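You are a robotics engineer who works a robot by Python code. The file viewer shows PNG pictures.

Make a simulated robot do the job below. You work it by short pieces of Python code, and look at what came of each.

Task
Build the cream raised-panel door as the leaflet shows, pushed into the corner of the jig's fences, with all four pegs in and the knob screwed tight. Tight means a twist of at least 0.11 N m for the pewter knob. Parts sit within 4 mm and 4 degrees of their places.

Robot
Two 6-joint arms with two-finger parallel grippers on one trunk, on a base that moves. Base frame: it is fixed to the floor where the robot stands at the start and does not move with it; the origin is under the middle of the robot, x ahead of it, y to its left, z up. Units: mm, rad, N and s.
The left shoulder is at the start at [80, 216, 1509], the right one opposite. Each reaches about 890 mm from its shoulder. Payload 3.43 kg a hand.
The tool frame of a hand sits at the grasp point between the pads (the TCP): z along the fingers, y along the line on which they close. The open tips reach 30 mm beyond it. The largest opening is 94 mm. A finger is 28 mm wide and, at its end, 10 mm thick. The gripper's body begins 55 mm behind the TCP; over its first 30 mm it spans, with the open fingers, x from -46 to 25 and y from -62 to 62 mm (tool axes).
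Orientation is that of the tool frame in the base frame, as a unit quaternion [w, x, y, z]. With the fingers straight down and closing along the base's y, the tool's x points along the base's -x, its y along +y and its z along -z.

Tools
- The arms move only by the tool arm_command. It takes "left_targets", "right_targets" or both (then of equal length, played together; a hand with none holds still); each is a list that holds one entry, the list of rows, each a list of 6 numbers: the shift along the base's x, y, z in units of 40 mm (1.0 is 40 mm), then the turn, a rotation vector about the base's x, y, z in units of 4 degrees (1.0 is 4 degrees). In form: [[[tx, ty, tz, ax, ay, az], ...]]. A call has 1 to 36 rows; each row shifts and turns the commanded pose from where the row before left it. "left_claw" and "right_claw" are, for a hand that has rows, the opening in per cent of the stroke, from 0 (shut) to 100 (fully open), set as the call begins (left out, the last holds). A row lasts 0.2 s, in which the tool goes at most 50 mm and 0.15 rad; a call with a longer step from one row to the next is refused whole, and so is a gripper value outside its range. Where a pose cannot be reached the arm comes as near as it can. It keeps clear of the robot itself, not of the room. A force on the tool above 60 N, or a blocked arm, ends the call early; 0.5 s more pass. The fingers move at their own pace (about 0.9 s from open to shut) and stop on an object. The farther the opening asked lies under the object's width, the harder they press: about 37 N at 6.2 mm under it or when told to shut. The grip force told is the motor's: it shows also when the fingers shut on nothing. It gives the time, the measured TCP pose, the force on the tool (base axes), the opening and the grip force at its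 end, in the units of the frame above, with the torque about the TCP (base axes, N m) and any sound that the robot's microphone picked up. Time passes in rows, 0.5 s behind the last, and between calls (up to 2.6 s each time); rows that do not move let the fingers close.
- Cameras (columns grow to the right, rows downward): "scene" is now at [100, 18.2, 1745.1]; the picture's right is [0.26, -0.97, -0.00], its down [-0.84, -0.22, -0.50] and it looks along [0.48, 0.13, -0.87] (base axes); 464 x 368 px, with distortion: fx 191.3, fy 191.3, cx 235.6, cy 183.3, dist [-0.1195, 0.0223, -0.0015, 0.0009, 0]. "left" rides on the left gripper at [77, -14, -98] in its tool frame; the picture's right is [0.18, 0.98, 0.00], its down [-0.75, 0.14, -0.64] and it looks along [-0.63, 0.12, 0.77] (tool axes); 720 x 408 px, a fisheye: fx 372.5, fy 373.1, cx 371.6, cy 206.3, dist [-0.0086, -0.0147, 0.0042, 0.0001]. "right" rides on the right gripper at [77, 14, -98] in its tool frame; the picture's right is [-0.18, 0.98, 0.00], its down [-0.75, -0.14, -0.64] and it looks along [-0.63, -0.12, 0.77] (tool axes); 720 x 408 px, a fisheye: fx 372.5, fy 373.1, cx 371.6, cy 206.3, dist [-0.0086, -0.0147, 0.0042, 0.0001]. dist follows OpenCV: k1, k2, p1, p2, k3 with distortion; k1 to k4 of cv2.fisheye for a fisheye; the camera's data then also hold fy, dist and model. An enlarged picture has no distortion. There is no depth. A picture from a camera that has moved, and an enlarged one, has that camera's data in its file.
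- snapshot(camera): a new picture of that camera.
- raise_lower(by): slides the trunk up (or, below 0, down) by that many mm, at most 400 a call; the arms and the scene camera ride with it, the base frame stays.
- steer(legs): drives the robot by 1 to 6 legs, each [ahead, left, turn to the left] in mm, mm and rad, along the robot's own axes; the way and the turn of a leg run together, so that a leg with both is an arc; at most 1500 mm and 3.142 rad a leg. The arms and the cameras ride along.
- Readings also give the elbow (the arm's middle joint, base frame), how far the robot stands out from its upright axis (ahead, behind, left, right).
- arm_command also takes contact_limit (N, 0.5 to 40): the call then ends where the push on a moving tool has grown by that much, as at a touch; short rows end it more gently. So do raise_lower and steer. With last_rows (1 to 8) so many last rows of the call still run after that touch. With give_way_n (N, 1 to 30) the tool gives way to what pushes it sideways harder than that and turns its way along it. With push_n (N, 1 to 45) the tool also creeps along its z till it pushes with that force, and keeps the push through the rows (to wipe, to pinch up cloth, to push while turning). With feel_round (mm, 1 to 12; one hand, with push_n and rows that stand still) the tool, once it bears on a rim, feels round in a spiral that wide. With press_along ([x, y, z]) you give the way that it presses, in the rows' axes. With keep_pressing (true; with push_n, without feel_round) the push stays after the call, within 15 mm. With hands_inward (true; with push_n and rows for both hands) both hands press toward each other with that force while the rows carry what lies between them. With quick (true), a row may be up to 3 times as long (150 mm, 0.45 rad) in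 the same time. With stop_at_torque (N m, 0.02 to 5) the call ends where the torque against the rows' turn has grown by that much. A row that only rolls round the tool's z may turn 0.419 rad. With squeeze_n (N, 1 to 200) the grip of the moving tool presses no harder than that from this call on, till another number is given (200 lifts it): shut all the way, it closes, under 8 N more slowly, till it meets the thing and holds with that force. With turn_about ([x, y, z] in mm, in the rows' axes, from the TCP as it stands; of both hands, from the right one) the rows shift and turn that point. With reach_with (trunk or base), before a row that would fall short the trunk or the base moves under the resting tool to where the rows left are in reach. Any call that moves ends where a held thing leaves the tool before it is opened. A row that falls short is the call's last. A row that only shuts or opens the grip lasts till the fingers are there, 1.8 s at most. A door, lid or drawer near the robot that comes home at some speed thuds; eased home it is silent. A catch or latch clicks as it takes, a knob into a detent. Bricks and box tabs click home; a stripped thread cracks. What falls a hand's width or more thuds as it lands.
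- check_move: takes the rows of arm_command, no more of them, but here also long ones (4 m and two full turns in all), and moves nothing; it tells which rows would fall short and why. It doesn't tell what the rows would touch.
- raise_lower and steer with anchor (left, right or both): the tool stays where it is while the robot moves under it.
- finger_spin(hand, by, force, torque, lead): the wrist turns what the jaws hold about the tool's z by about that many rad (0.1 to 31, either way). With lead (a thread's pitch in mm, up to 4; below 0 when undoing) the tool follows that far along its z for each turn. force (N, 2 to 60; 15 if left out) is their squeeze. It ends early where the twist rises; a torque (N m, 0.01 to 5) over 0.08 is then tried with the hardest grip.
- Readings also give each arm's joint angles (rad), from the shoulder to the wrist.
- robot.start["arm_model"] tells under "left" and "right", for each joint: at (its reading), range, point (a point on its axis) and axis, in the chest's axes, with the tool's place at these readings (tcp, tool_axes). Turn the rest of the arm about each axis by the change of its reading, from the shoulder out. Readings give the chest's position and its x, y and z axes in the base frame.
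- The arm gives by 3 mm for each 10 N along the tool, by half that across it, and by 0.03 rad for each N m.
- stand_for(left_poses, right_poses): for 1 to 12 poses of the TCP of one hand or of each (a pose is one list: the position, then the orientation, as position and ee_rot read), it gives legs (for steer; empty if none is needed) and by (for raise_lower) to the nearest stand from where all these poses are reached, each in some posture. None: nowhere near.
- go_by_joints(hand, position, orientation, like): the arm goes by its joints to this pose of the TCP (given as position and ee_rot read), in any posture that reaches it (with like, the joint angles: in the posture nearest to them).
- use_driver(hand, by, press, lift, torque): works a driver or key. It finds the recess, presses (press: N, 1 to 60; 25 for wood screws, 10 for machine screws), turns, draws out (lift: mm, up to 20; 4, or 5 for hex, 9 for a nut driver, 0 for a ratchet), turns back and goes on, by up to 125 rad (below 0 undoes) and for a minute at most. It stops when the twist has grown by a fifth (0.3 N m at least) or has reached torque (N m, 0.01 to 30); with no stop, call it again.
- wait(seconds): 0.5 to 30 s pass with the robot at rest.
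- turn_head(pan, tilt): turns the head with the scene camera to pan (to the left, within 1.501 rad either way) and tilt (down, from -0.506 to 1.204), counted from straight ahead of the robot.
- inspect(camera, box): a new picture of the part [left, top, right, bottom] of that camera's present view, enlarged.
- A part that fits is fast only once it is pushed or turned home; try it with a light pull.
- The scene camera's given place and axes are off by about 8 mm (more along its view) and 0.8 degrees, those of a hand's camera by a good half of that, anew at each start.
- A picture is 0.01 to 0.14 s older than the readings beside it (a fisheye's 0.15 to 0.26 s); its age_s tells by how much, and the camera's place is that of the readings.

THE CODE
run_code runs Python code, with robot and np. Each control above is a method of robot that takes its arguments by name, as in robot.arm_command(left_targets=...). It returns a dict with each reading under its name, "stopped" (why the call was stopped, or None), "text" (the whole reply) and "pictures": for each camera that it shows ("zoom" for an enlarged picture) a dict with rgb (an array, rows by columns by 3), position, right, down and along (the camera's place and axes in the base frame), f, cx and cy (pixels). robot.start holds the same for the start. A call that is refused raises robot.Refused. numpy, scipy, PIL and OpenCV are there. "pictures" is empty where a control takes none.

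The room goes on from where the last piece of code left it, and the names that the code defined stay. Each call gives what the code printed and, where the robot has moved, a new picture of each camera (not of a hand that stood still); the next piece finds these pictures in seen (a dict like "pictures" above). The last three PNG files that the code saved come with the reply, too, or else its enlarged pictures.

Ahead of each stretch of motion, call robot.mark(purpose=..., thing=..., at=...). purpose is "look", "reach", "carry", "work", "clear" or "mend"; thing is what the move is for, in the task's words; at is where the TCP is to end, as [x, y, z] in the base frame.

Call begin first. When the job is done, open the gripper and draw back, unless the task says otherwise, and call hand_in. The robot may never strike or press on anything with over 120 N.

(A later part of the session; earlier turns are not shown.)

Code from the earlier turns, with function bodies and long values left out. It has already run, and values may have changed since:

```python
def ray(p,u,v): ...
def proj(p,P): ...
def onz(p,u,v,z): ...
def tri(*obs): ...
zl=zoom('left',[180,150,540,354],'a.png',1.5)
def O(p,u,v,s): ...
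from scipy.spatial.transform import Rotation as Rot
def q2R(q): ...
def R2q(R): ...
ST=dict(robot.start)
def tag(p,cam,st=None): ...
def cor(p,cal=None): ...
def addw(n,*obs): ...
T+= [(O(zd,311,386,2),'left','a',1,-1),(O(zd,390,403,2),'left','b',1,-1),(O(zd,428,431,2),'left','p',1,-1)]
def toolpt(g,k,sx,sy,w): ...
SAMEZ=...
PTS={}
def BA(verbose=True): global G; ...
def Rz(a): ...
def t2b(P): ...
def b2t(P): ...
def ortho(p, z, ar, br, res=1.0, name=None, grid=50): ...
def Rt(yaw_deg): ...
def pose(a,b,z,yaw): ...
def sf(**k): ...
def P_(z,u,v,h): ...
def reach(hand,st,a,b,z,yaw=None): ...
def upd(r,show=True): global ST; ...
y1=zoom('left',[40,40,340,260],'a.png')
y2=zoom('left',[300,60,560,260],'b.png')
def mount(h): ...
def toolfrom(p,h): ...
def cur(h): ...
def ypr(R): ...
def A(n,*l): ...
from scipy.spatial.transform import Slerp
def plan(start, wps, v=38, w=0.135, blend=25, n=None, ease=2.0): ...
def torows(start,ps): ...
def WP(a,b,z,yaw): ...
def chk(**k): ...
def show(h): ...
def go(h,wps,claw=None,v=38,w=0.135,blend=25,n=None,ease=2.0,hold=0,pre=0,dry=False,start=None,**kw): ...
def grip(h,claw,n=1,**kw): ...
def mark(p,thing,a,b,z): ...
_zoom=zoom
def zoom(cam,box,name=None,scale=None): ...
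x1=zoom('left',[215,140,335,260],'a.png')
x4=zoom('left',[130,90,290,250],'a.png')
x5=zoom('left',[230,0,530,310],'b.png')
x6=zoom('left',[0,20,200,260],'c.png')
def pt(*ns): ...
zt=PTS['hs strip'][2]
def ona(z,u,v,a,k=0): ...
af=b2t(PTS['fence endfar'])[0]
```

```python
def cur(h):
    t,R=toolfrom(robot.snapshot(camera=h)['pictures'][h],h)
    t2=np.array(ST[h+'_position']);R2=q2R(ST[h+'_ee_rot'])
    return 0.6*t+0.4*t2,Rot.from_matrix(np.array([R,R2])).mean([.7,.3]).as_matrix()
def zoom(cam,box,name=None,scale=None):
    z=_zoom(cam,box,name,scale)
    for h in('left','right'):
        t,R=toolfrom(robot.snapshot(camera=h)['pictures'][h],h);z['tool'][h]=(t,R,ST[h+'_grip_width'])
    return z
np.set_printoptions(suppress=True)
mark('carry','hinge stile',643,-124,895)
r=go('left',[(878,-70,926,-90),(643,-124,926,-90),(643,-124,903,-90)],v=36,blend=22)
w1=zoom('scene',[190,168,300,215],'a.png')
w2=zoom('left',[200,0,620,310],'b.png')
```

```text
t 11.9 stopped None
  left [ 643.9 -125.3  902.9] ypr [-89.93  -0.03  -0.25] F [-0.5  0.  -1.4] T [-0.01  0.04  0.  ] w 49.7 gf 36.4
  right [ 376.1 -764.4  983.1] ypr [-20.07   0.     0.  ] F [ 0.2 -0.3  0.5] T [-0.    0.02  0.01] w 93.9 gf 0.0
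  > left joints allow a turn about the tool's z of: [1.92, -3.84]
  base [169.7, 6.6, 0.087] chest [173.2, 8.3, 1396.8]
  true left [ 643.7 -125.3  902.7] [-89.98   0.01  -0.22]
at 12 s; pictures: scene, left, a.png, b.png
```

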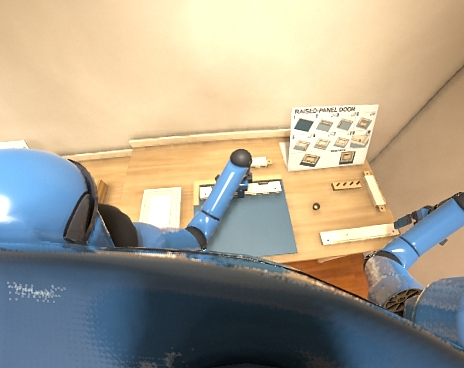

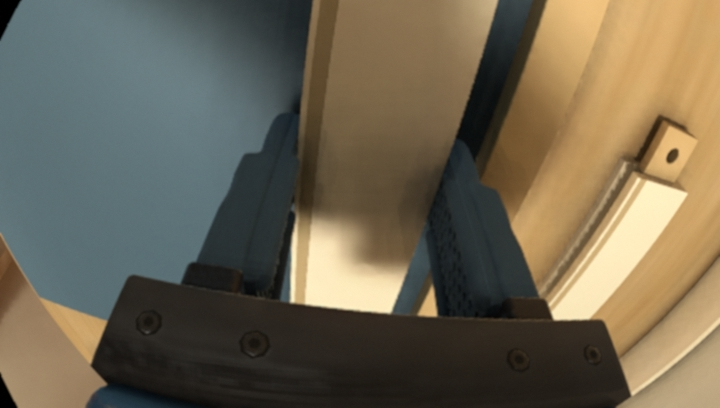

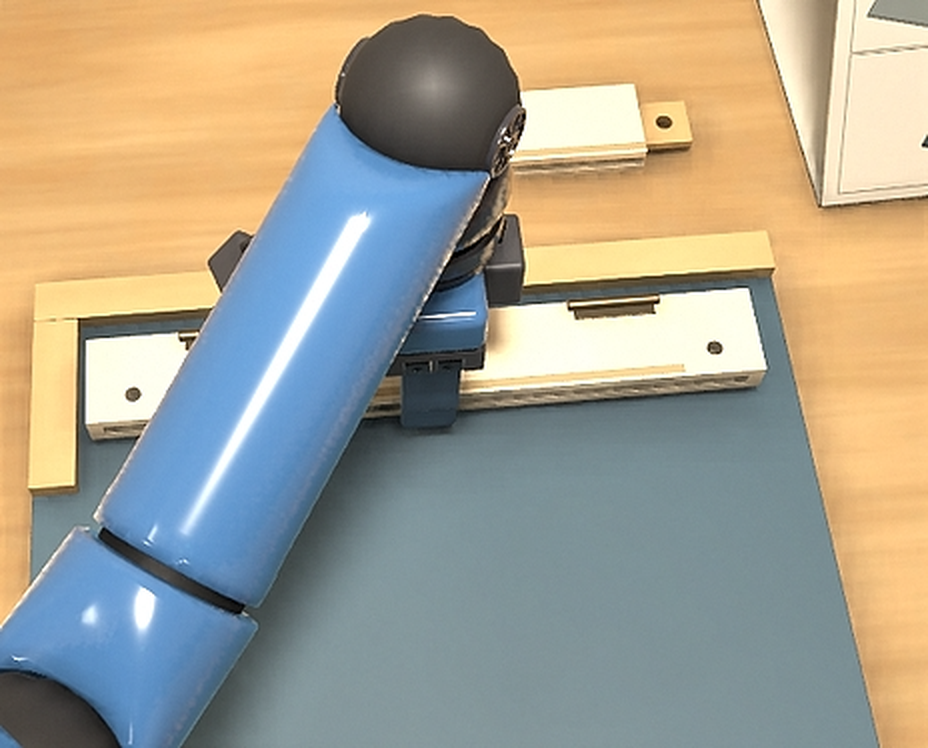

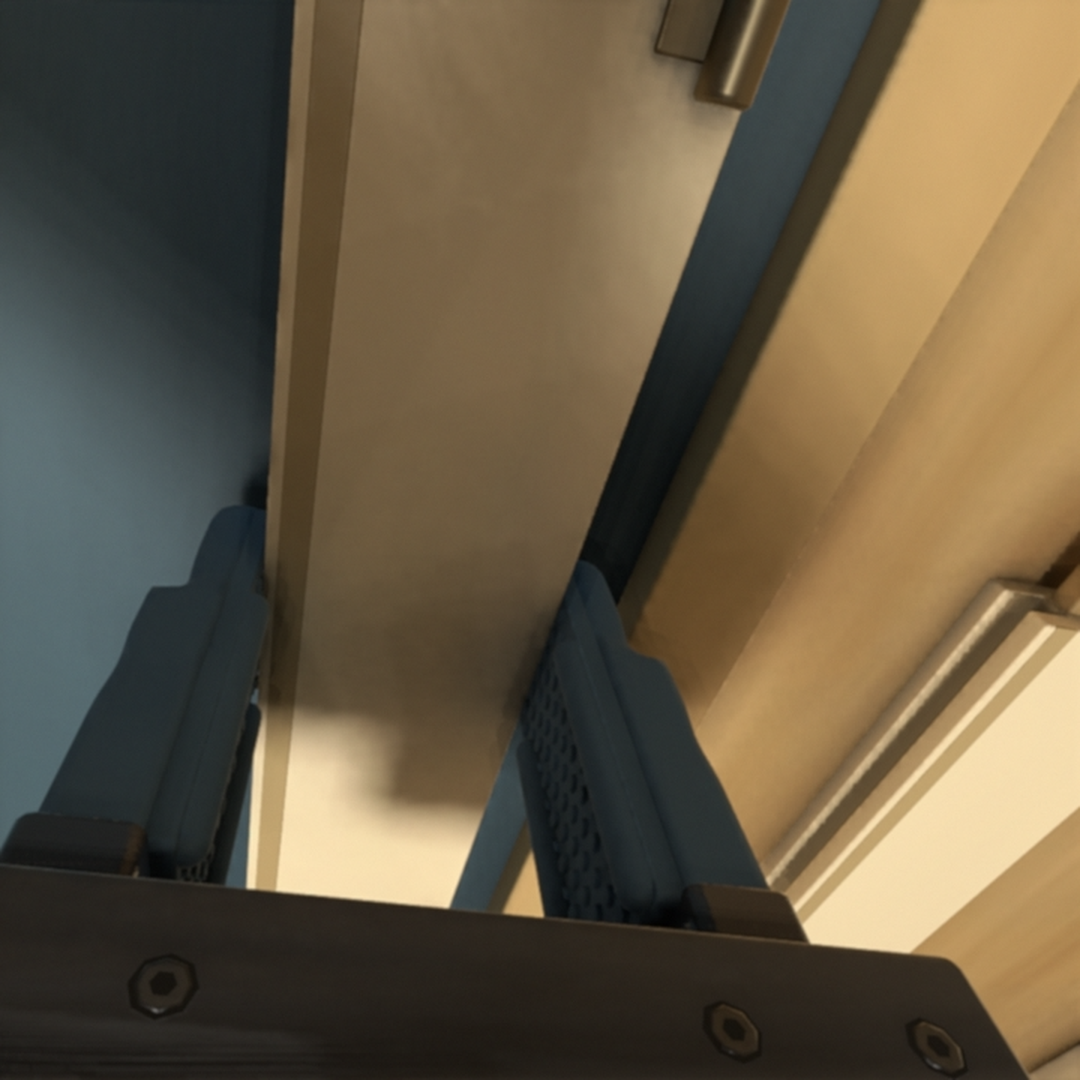

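```python
w3=zoom('scene',[125,178,205,256],'a.png')
w4=zoom('left',[600,90,720,230],'b.png')
zf_=874
print('fence',[P_(w1,u,v,zf_) for u,v in((78,319),(75,487),(29,489),(36,283),(774,269),(767,230))])
print('stile',[P_(w1,u,v,887.7) for u,v in((85,338),(86,426),(749,287),(767,370),(133,394),(714,348))])
mark('carry','hinge stile',643,-119,895)
r=go('left',[(643,-124,891,-90)],n=6,ease=0.5,contact_limit=4)
```

```text
fence [array([688. ,  62.9, 874. ]), array([587.8,  62.8, 874. ]), array([588.6,  86.7, 874. ]), array([713.1,  86.7, 874. ]), array([ 687.9, -324.8,  874. ]), array([ 713.6, -325.9,  874. ])]
stile [array([668.2,  56.4, 887.7]), array([615.8,  55.1, 887.7]), array([ 669.9, -304.6,  887.7]), array([ 618.9, -304.4,  887.7]), array([632.4,  30.7, 887.7]), array([ 634.3, -278.8,  887.7])]
t 13.7 stopped stopped in row 6 (left hand): the force on the tool changed by as much as was asked; the commanded pose now lies on the row's line, as far along as the tool got
  left [ 643.5 -124.4  893.8] ypr [-89.93   0.04  -0.16] F [-0.   0.1 -2.3] T [-0.09  0.02  0.02] w 49.7 gf 37.3
  right [ 376.  -764.3  983.1] ypr [-20.07   0.     0.  ] F [-1.  -1.3 -0.7] T [-0.01  0.    0.02] w 93.9 gf 0.1
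  > left joints allow a turn about the tool's z of: [1.92, -3.84]
  > stopped in row 6 (left hand): the force on the tool changed by as much as was asked; the commanded pose now lies on the row's line, as far along as the tool got
  base [169.7, 6.6, 0.087] chest [173.1, 8.3, 1396.8]
  true left [ 642.5 -123.8  894.6] [-89.92  -0.01  -0.16]
at 14 s; pictures: scene, left, a.png, b.png
```

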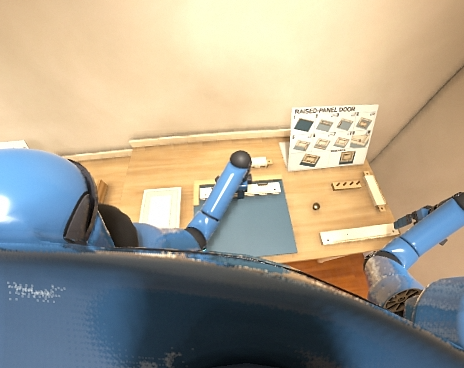

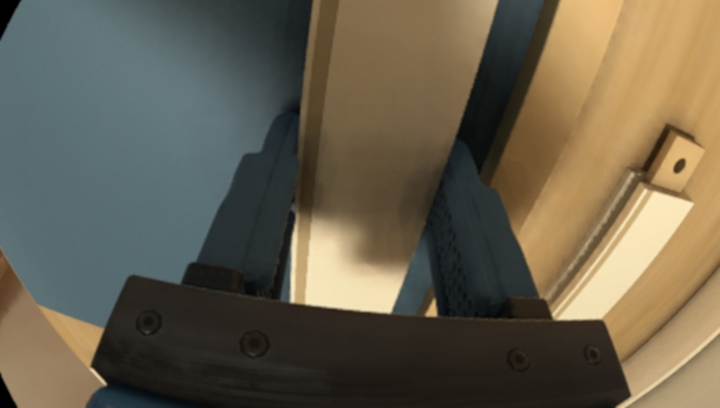

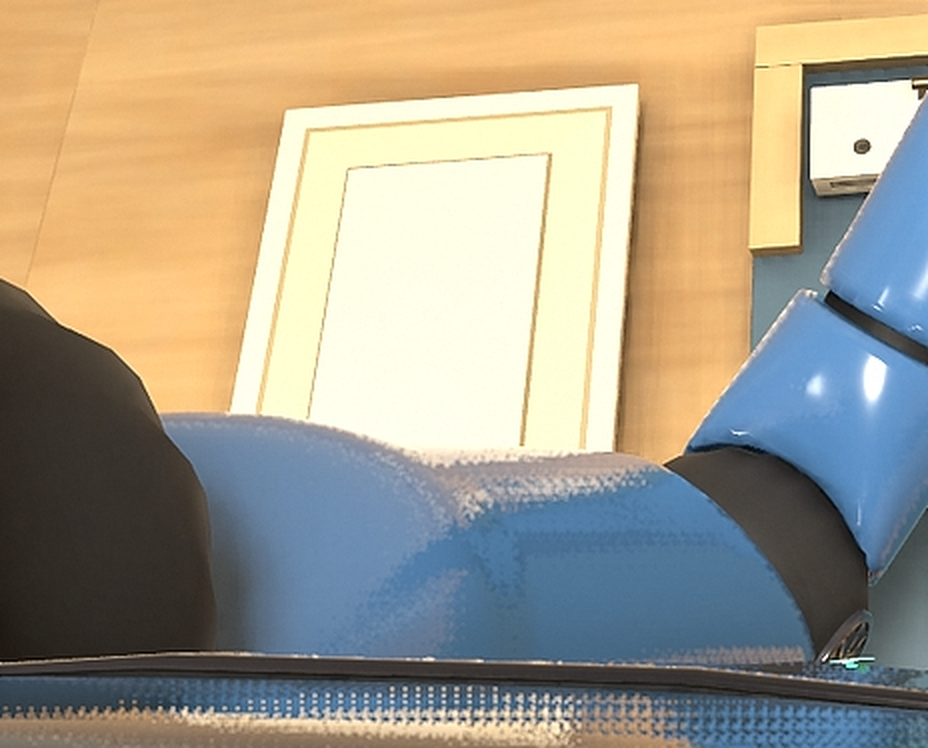

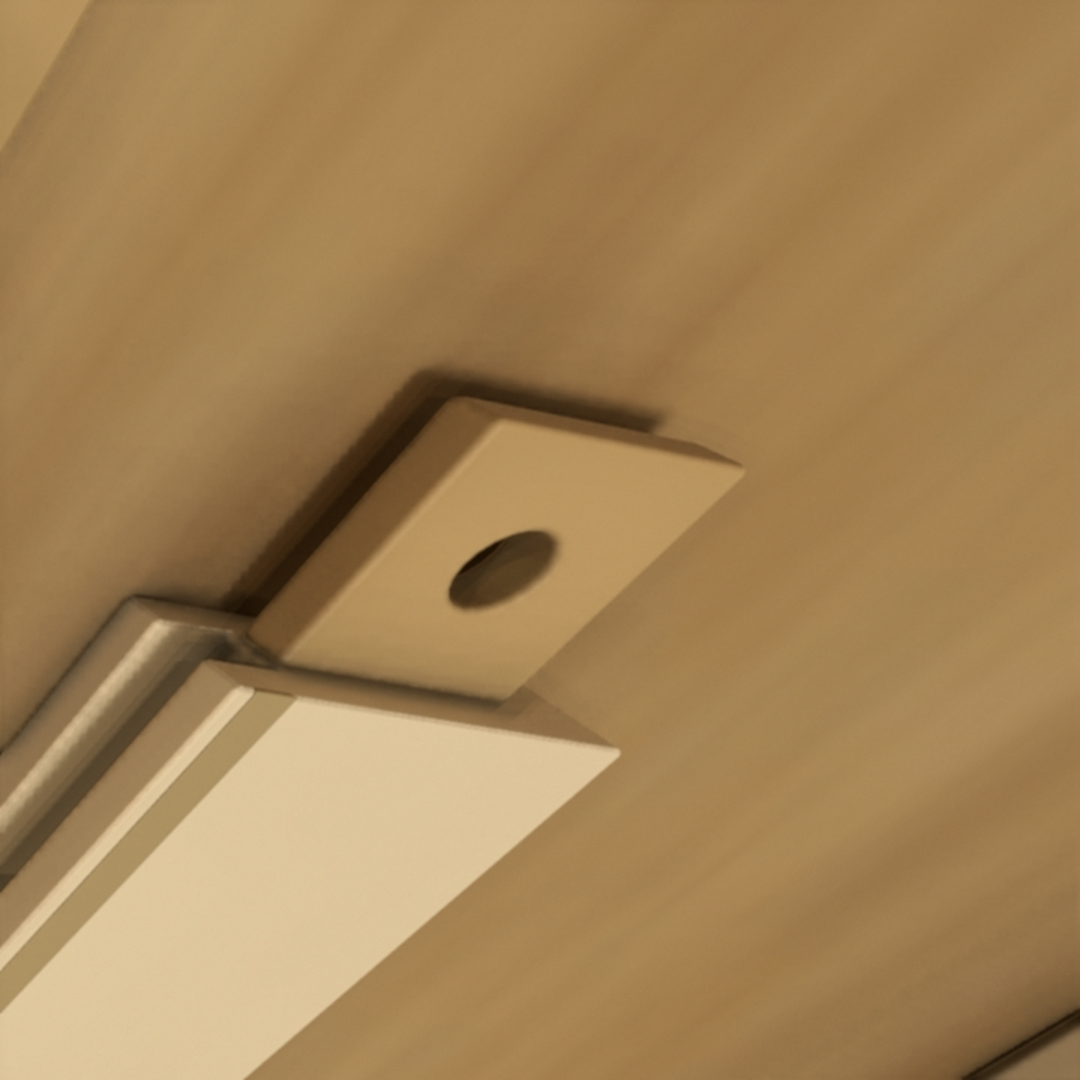

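```python
mark('carry','hinge stile',643,-118,893.6)
r=go('left',[(643,-114,893.6,-90)],n=5,ease=0.5,contact_limit=4)
w5=zoom('scene',[188,172,228,204],'a.png')
```

```text
t 15.3 stopped stopped in row 5 (left hand): the force on the tool changed by as much as was asked; the commanded pose now lies on the row's line, as far along as the tool got
  left [ 642.2 -116.8  894.6] ypr [-89.93  -0.03  -0.25] F [-0.4  0.4 -2.1] T [-0.09  0.03  0.01] w 49.7 gf 36.6
  right [ 376.3 -764.2  983.2] ypr [-20.07   0.     0.  ] F [-0.4  0.2  0.1] T [0.01 0.02 0.02] w 93.9 gf 0.1
  > left joints allow a turn about the tool's z of: [1.92, -3.84]
  > stopped in row 5 (left hand): the force on the tool changed by as much as was asked; the commanded pose now lies on the row's line, as far along as the tool got
  base [169.7, 6.7, 0.088] chest [173.2, 8.5, 1396.8]
  true left [ 642.9 -117.3  894.6] [-89.97   0.    -0.2 ]
at 15 s; pictures: scene, left, a.png
```

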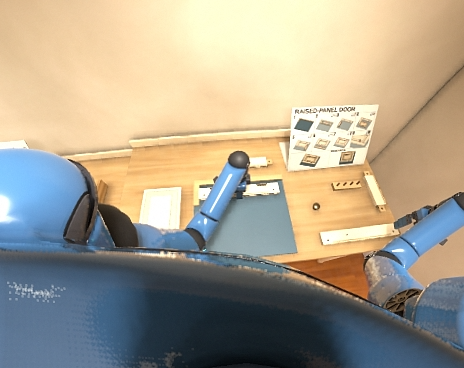

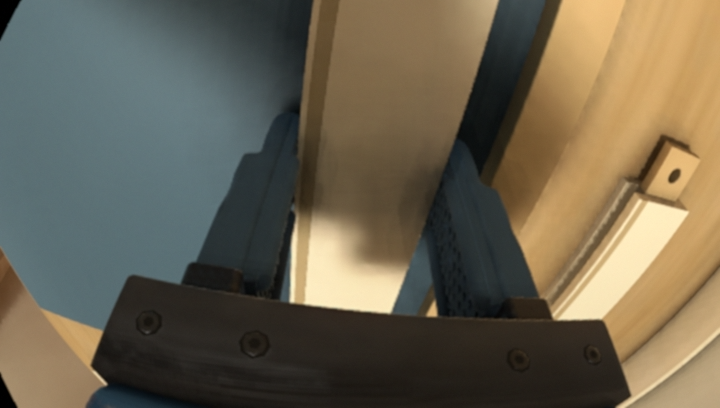

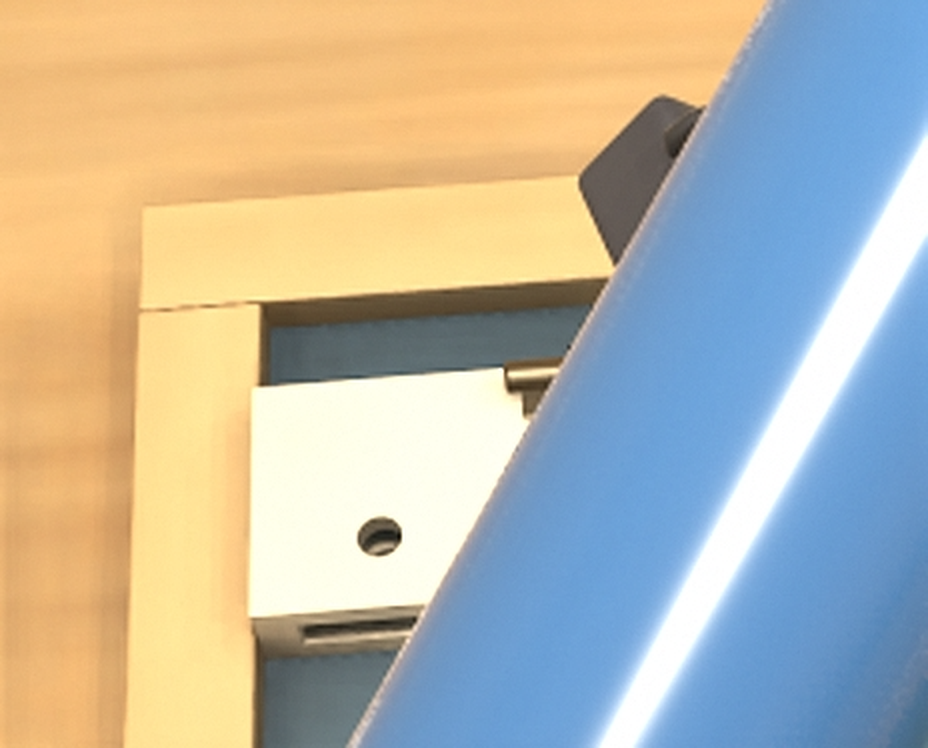

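```python
mark('work','hinge stile',598,-117,894)
r=go('left',[(642.6,-117,920,-90),(570,-117,920,-90),(570,-117,894,-90)],claw=64,pre=2,v=26,blend=9,ease=1.5)
r=go('left',[(603,-117,894,-90)],n=8,ease=0.5,contact_limit=7)
w6=zoom('scene',[188,166,300,215],'a.png')
```

```text
t 17.8 stopped None
  left [ 570.1 -115.7  894.5] ypr [-90.    -0.04   0.16] F [-0.3  0.5 -0.4] T [-0.02 -0.02 -0.03] w 59.9 gf 0.1
  right [ 376.  -764.3  983.2] ypr [-20.07   0.     0.  ] F [-1.  -0.2 -0.3] T [ 0.   -0.01  0.  ] w 93.9 gf 0.0
  > left joints allow a turn about the tool's z of: [2.094, -3.84]
  base [169.7, 6.6, 0.087] chest [172.9, 8.3, 1396.8]
  true left [ 569.3 -115.4  893.1] [-89.98  -0.01   0.24]
t 20.4 stopped stopped in row 8 (left hand): the force on the tool changed by as much as was asked; the commanded pose now lies on the row's line, as far along as the tool got
  left [ 601.1 -117.9  895. ] ypr [-90.     0.11  -0.47] F [-3.5  0.6  0.9] T [-0.05  0.06 -0.02] w 59.1 gf 0.0
  right [ 374.7 -763.5  983.8] ypr [-20.07   0.     0.  ] F [-0.1 -0.4  0.3] T [-0.01  0.   -0.02] w 93.9 gf 0.2
  > left joints allow a turn about the tool's z of: [2.094, -3.84]
  > stopped in row 8 (left hand): the force on the tool changed by as much as was asked; the commanded pose now lies on the row's line, as far along as the tool got
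  base [169.7, 6.6, 0.087] chest [171.7, 7.0, 1396.6]
  true left [ 599.7 -117.5  894.6] [-90.     0.05  -0.38]
at 20 s; pictures: scene, left, a.png
```

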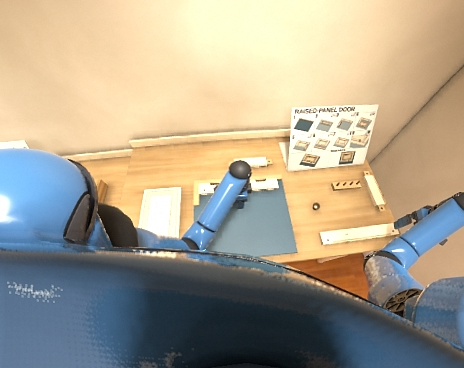

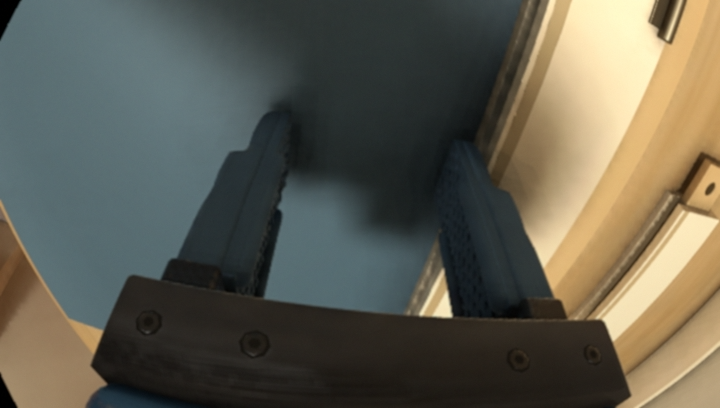

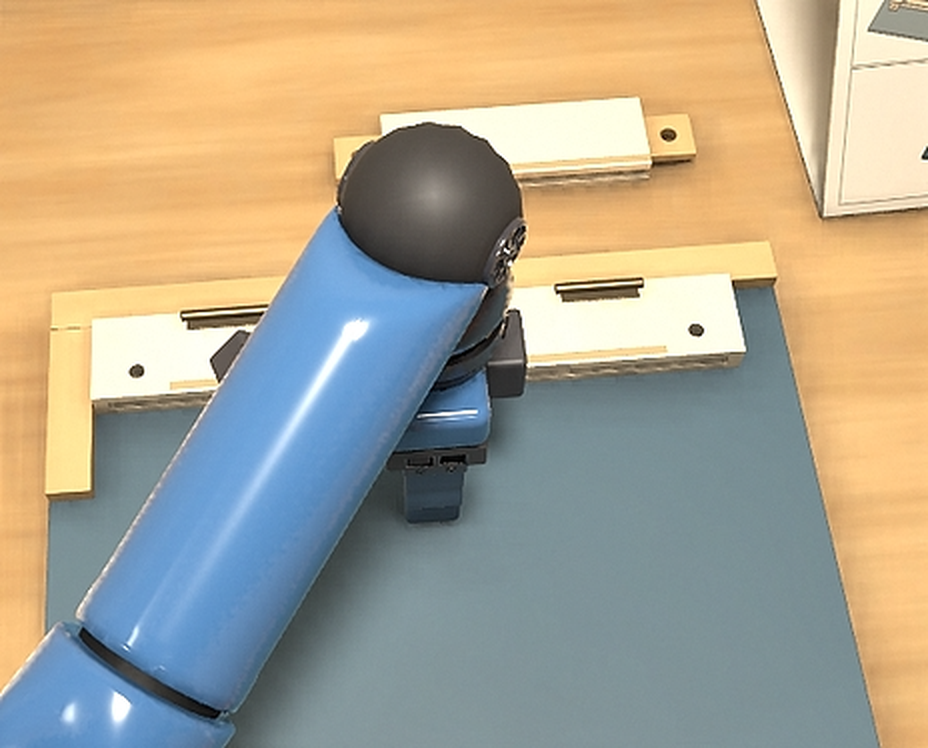

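```python
print([P_(w6,u,v,878.5) for u,v in((92,319),(90,399),(730,273),(747,351),(137,371),(696,330))])
mark('reach','left rail',801,-189,883.5)
r=go('left',[(592,-118,926,-90),(801,-189,926,-90),(801,-189,883.5,-90)],claw=70,v=32,blend=18,ease=2.5)
```

```text
[array([691.2,  63.2, 878.5]), array([641.1,  63.4, 878.5]), array([ 691.3, -297.8,  878.5]), array([ 640.9, -298. ,  878.5]), array([656.2,  37.9, 878.5]), array([ 656.3, -272.3,  878.5])]
t 22.1 stopped stopped in row 6 (left hand): the force on the tool passed its limit at 64 N (the readings are from after the stop); the commanded pose is now the measured one
  left [ 626.8 -134.8  947.3] ypr [-89.74  -0.06   1.4 ] F [-7.9 -2.9 14.3] T [-0.16 -0.39 -0.03] w 59.2 gf 0.2
  right [ 369.4 -763.9  985. ] ypr [-20.07  -0.23   0.1 ] F [-0.3  1.   0. ] T [-0.01  0.02 -0.02] w 93.9 gf 0.1
  > left joints allow a turn about the tool's z of: [2.094, -3.84]
  > stops so far: 1, the hardest at 64 N
  > stopped in row 6 (left hand): the force on the tool passed its limit at 64 N (the readings are from after the stop); the commanded pose is now the measured one
  base [171.5, 8.0, 0.09] chest [165.6, 6.8, 1396.4]
  true left [ 629.1 -134.3  947.9] [-89.7   -0.06   1.17]
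at 22 s; hardest force stop 64 N; pictures: scene, left
```

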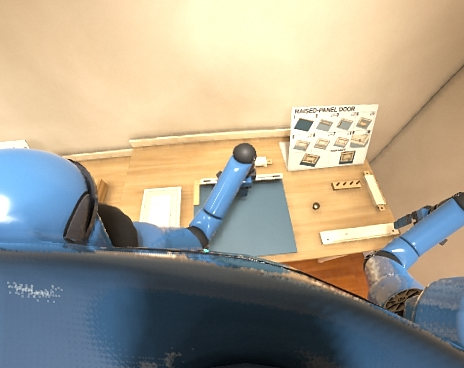

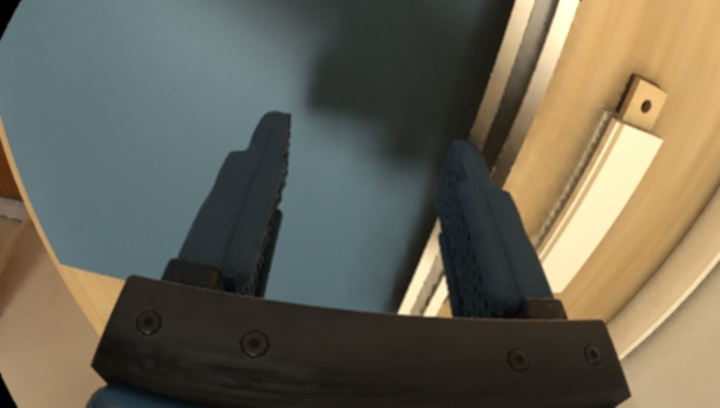

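```python
m1=zoom('scene',[188,160,300,215],'a.png')
m2=zoom('left',[330,0,660,320],'b.png')
m3=zoom('scene',[245,160,295,200],'c.png')
print(ST['text'])
```

```text
t: 22.1
left_position: [625.1, 142.7, 947.3]
left_ee_rot: [0.007, 0.535, 0.844, 0.01]
left_force: [-5.9, -6.0, 14.3]
left_ft_torque: [0.02, -0.42, -0.03]
left_grip_width: 59.2
left_finger_force: 0.2
left_joint angles: [-0.302, 0.176, 0.0, 1.841, -0.01, -2.004, -0.922]
left_elbow: [331.2, 210.6, 1048.7]
right_position: [657.6, -536.2, 985.0]
right_ee_rot: [0.002, -0.043, 0.999, 0.001]
right_force: [-0.7, 0.8, 0.0]
right_ft_torque: [-0.02, 0.01, -0.02]
right_grip_width: 93.9
right_finger_force: 0.1
right_joint angles: [0.792, 0.504, 0.0, 1.47, 0.0, -1.976, -0.792]
right_elbow: [427.6, -334.5, 1098.1]
left joints allow a turn about the tool's z of: [2.094, -3.84]
trunk travel left (down, up): [-730.0, 110.0]
robot x, y, heading: [171.5, 8.0, 0.09]
stands out: [517.0, 351.0, 315.0, 645.0]
chest position: [165.6, 6.8, 1396.4]
chest axes: [[0.9961, 0.0878, 0.0039], [-0.0878, 0.9961, 0.0011], [-0.0038, -0.0015, 1.0]]
head pan, tilt: [0.258, 1.045]
stops so far: 1, the hardest at 64 N
stopped in row 6 (left hand): the force on the tool passed its limit at 64 N (the readings are from after the stop); the commanded pose is now the measured one
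at 22 s; pictures: a.png, b.png, c.png
```

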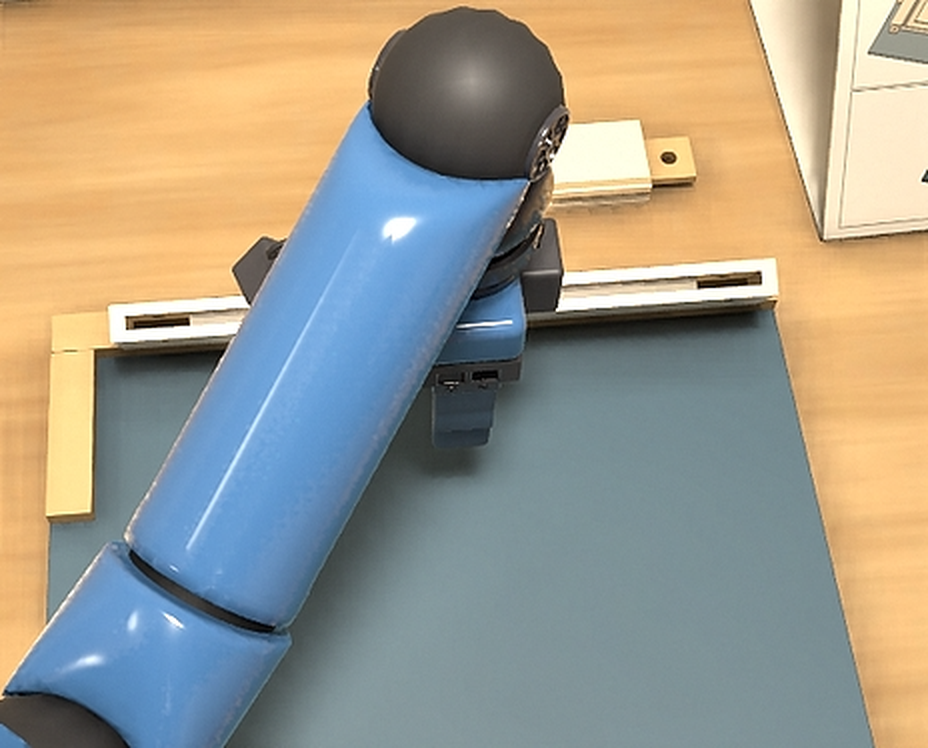

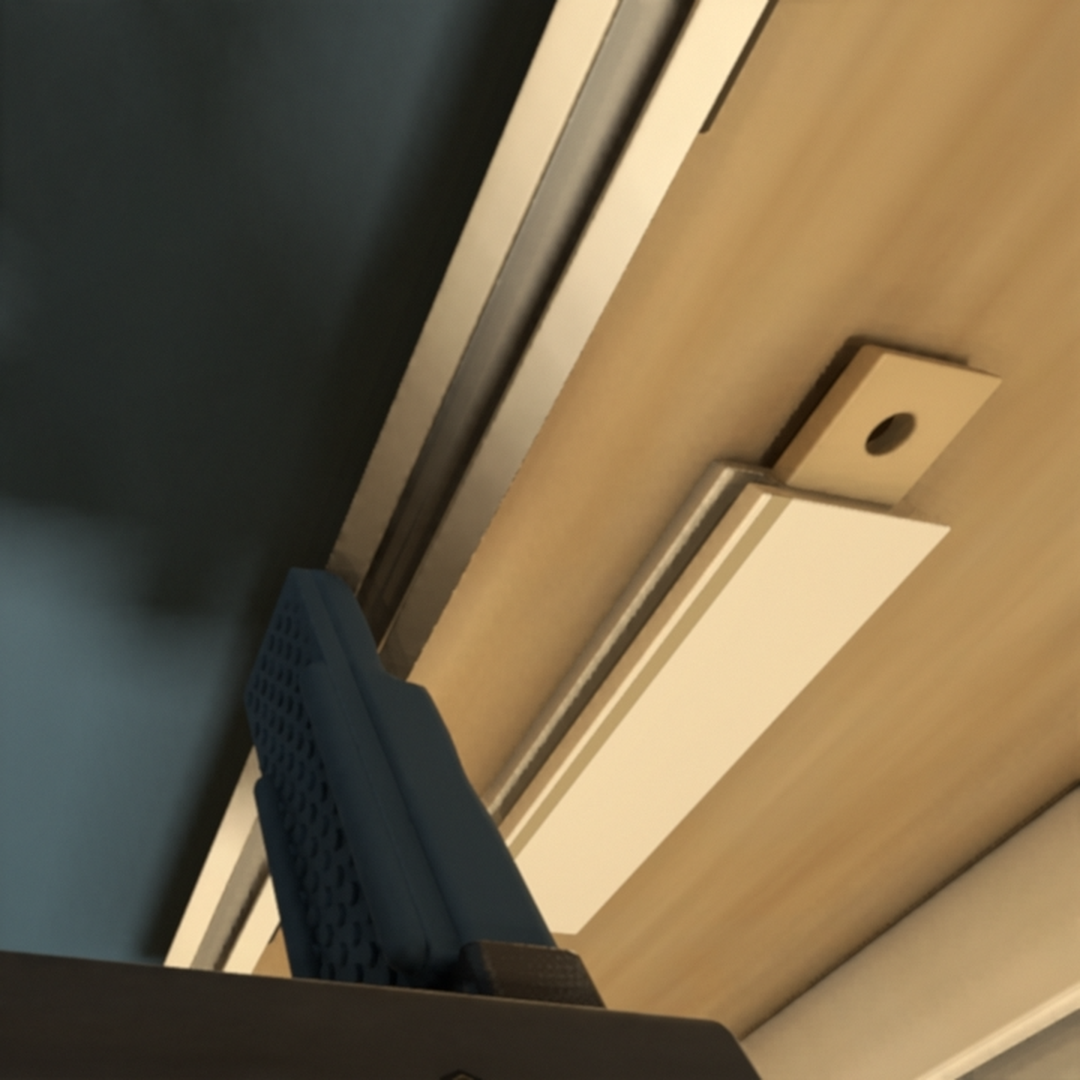

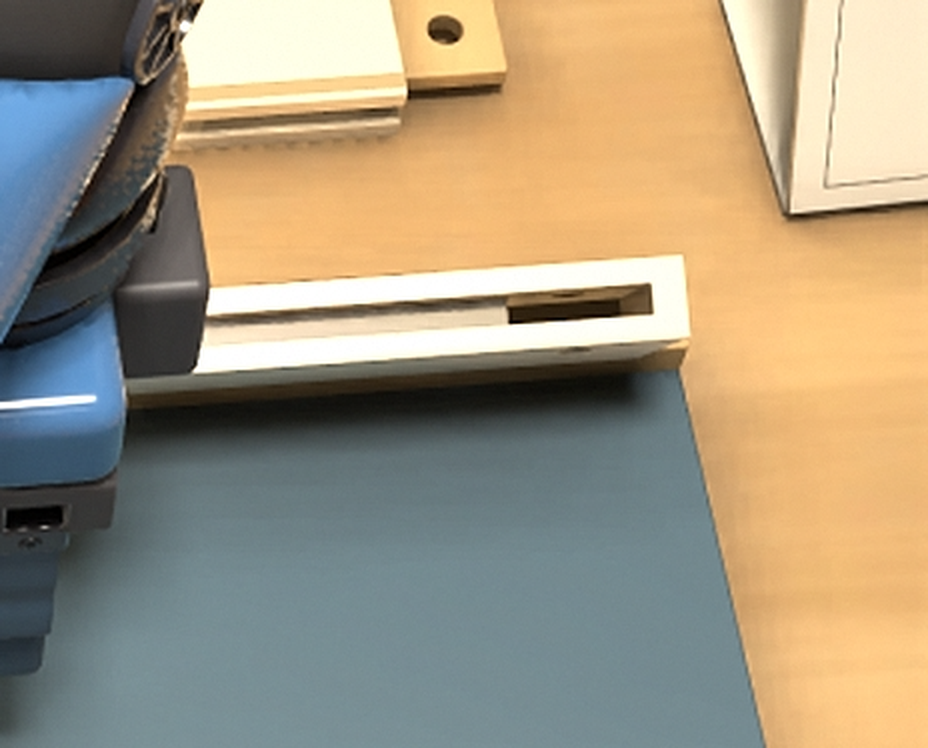

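```python
def ray_t(z,u,v):
    p,u,v=O(z,u,v,z.get('s',2 if z['cam']=='scene' else 1.5));o,d=ray(cor(p),u,v);return b2t(o),b2t(d)
def az(o1,o2):
    (p,d),(q,e)=ray_t(*o1),ray_t(*o2)
    s=np.linalg.solve(np.array([[d[0],-e[0]],[d[2],-e[2]]]),[q[0]-p[0],q[2]-p[2]]);return (p+s[0]*d).round(1),(q+s[1]*e).round(1)
print('near lip',az((m3,200,372),(m2,165,966)),az((m1,228,336),(m2,555,0)))
print('far lip',az((m3,210,286),(m2,252,975)),az((m1,240,295),(m2,700,130)))
print('groove near',az((m3,205,345),(m2,190,968)),'groove far',az((m3,208,316),(m2,222,970)))
for u,v in((683,256),(689,339),(667,346),(575,349),(690,345)):
    o,d=ray_t(m3,u,v);print((u,v),[(o+d*(z-o[2])/d[2]).round(1) for z in(874,900,920)])
t,R=cur('left');print('far finger tip inner/outer',b2t(t+R@[0,29.6,30]).round(1),b2t(t+R@[0,39.6,30]).round(1))
print(P_(m1,95,349,874),P_(m1,92,513,874),P_(m3,690,345,874))
m4=zoom('scene',[190,172,226,200],'a.png')
m5=zoom('left',[400,90,540,230],'b.png')
m6=zoom('left',[440,0,720,160],'c.png')
```

```text
near lip (array([ 672.2, -195.3,  908. ]), array([ 672.2, -251.1,  908. ])) (array([671.2, -15.3, 908.1]), array([671.2, -46.7, 908.1]))
far lip (array([ 670.2, -193.7,  950.9]), array([ 670.2, -188. ,  950.9])) (array([688.3, -23.5, 921.5]), array([688.3, -55.3, 921.5]))
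groove near (array([ 677.3, -196.8,  912.1]), array([ 677.3, -245. ,  912.1])) groove far (array([ 698.5, -202.2,  890.3]), array([ 698.5, -276.9,  890.3]))
(683, 256) [array([ 716.2, -329.6,  874. ]), array([ 700.3, -321.1,  900. ]), array([ 688.1, -314.6,  920. ])]
(689, 339) [array([ 691.3, -326.2,  874. ]), array([ 676.3, -317.8,  900. ]), array([ 664.7, -311.3,  920. ])]
(667, 346) [array([ 689.8, -320.2,  874. ]), array([ 674.8, -312. ,  900. ]), array([ 663.2, -305.7,  920. ])]
(575, 349) [array([ 690.8, -296.7,  874. ]), array([ 675.8, -289.3,  900. ]), array([ 664.2, -283.6,  920. ])]
(690, 345) [array([ 689.6, -326.1,  874. ]), array([ 674.6, -317.7,  900. ]), array([ 663. , -311.3,  920. ])]
far finger tip inner/outer [ 659.3 -134.2  918.5] [ 669.3 -134.1  918.7]
[688.7  62.6 874. ] [588.6  62.4 874. ] [ 689.6 -326.1  874. ]
at 22 s; pictures: a.png, b.png, c.png
```

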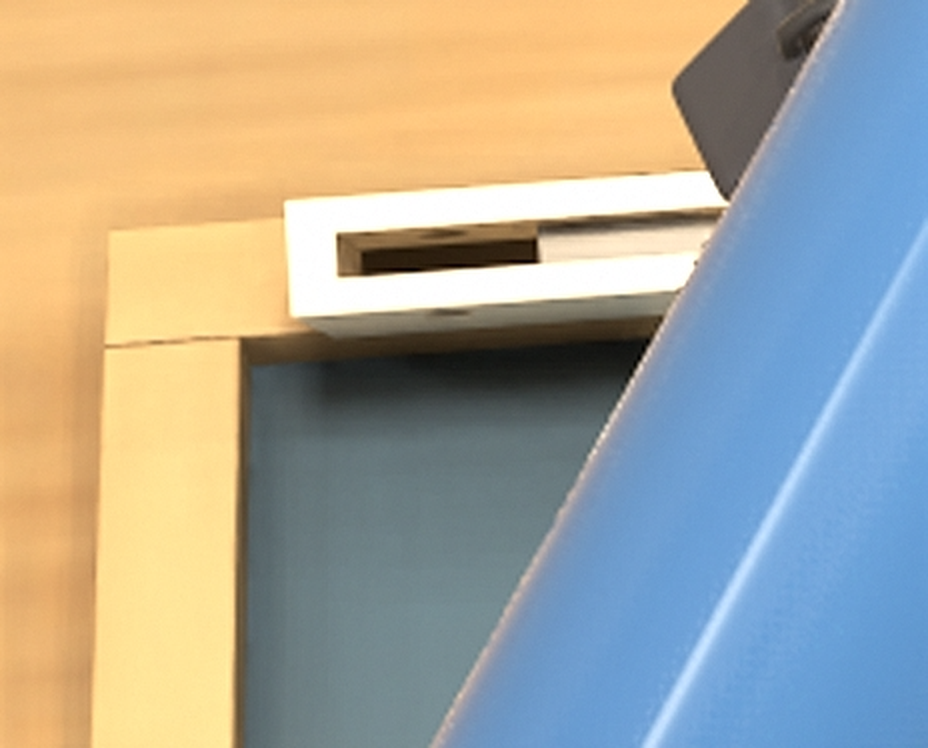

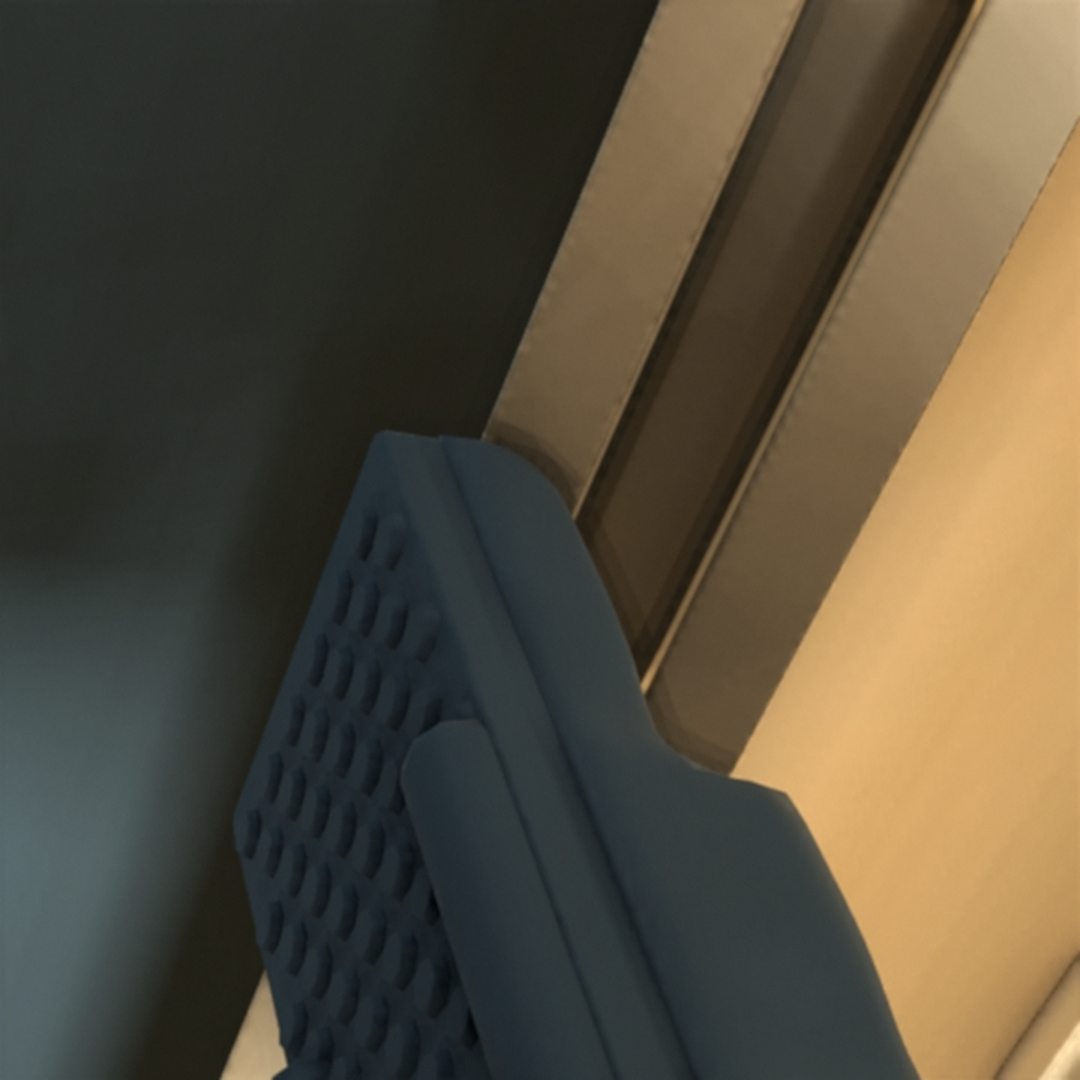

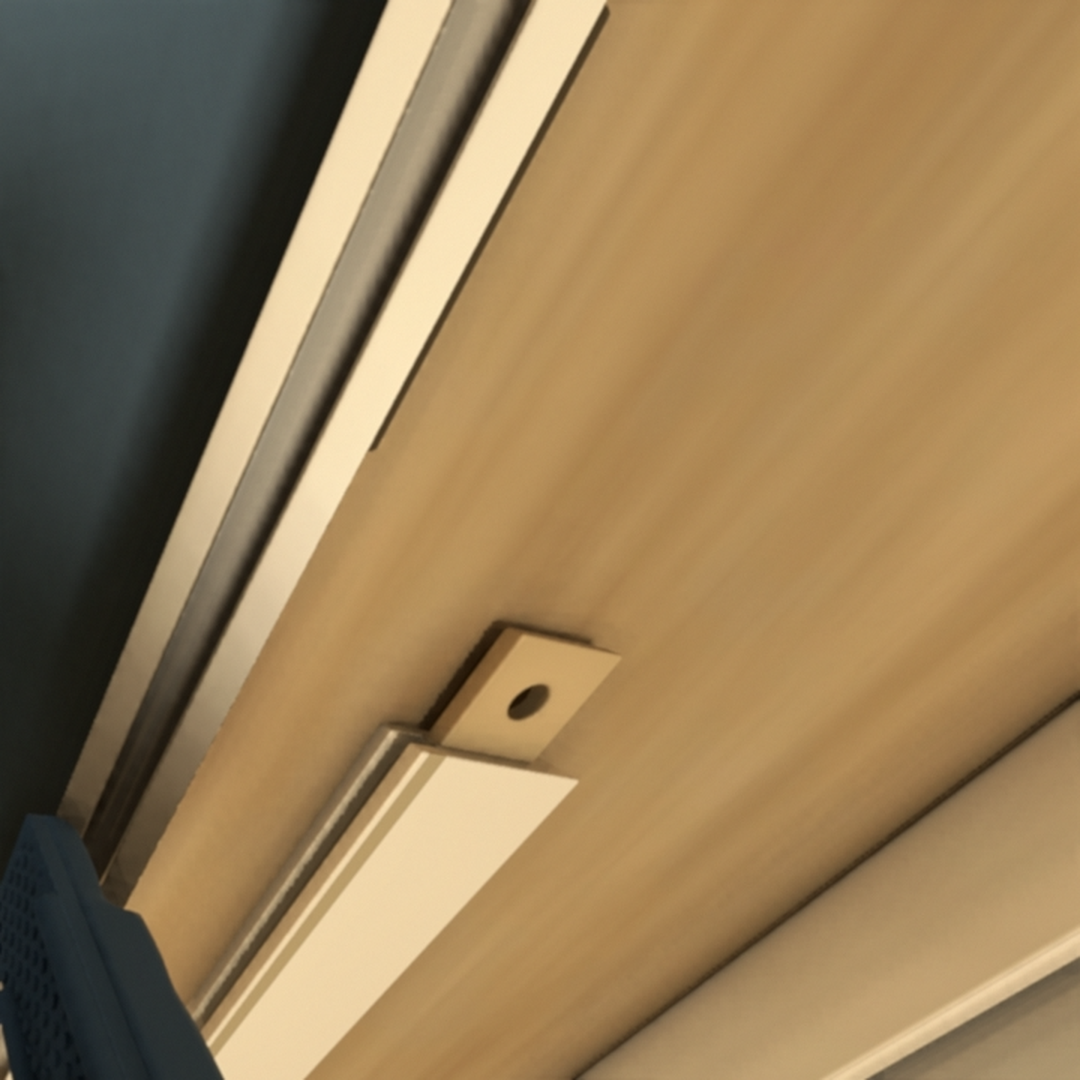

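```python
s=cur('left');T0=b2t(s[0])
def c(th,R,sv=4.7): th=np.radians(th);return np.array([688.7-R*np.cos(th)+sv*np.sin(th),0,874+R*np.sin(th)+sv*np.cos(th)])
n=12;ps=[]
sl=Slerp([0,1],Rot.from_matrix(np.array([s[1],Rt(-90)])))
for i in range(1,n+1):
    u=i/n;ps.append((t2b(T0+c(61-73*u,48.5+1.5*u)-c(61,48.5)),sl(u).as_matrix()))
print(b2t(ps[-1][0]))
mark('mend','hinge stile',*b2t(ps[-1][0]))
r=upd(robot.arm_command(left_targets=[torows(s,ps)],contact_limit=25));show('left')
m1=zoom('scene',[188,160,300,215],'a.png')
m2=zoom('left',[330,0,720,320],'b.png')
```

```text
[ 598.62958993 -134.32073089  897.38727418]
t 25.2 stopped None
  left [ 599.9 -131.4  892.2] ypr [-90.1    0.46  -0.98] F [-0.1  0.   0.6] T [-0.04 -0.   -0.01] w 59.8 gf 0.2
  right [ 373.9 -764.6  983. ] ypr [-19.96   0.     0.  ] F [ 0.6 -0.3 -0.2] T [0.01 0.02 0.  ] w 93.9 gf 0.1
  > left joints allow a turn about the tool's z of: [2.094, -3.84]
  > stops so far: 1, the hardest at 64 N
  base [172.0, 8.4, 0.092] chest [172.3, 7.6, 1397.8]
  true left [ 600.4 -132.   892.7] [-90.17   0.46  -0.96]
at 25 s; pictures: scene, left, a.png, b.png
```

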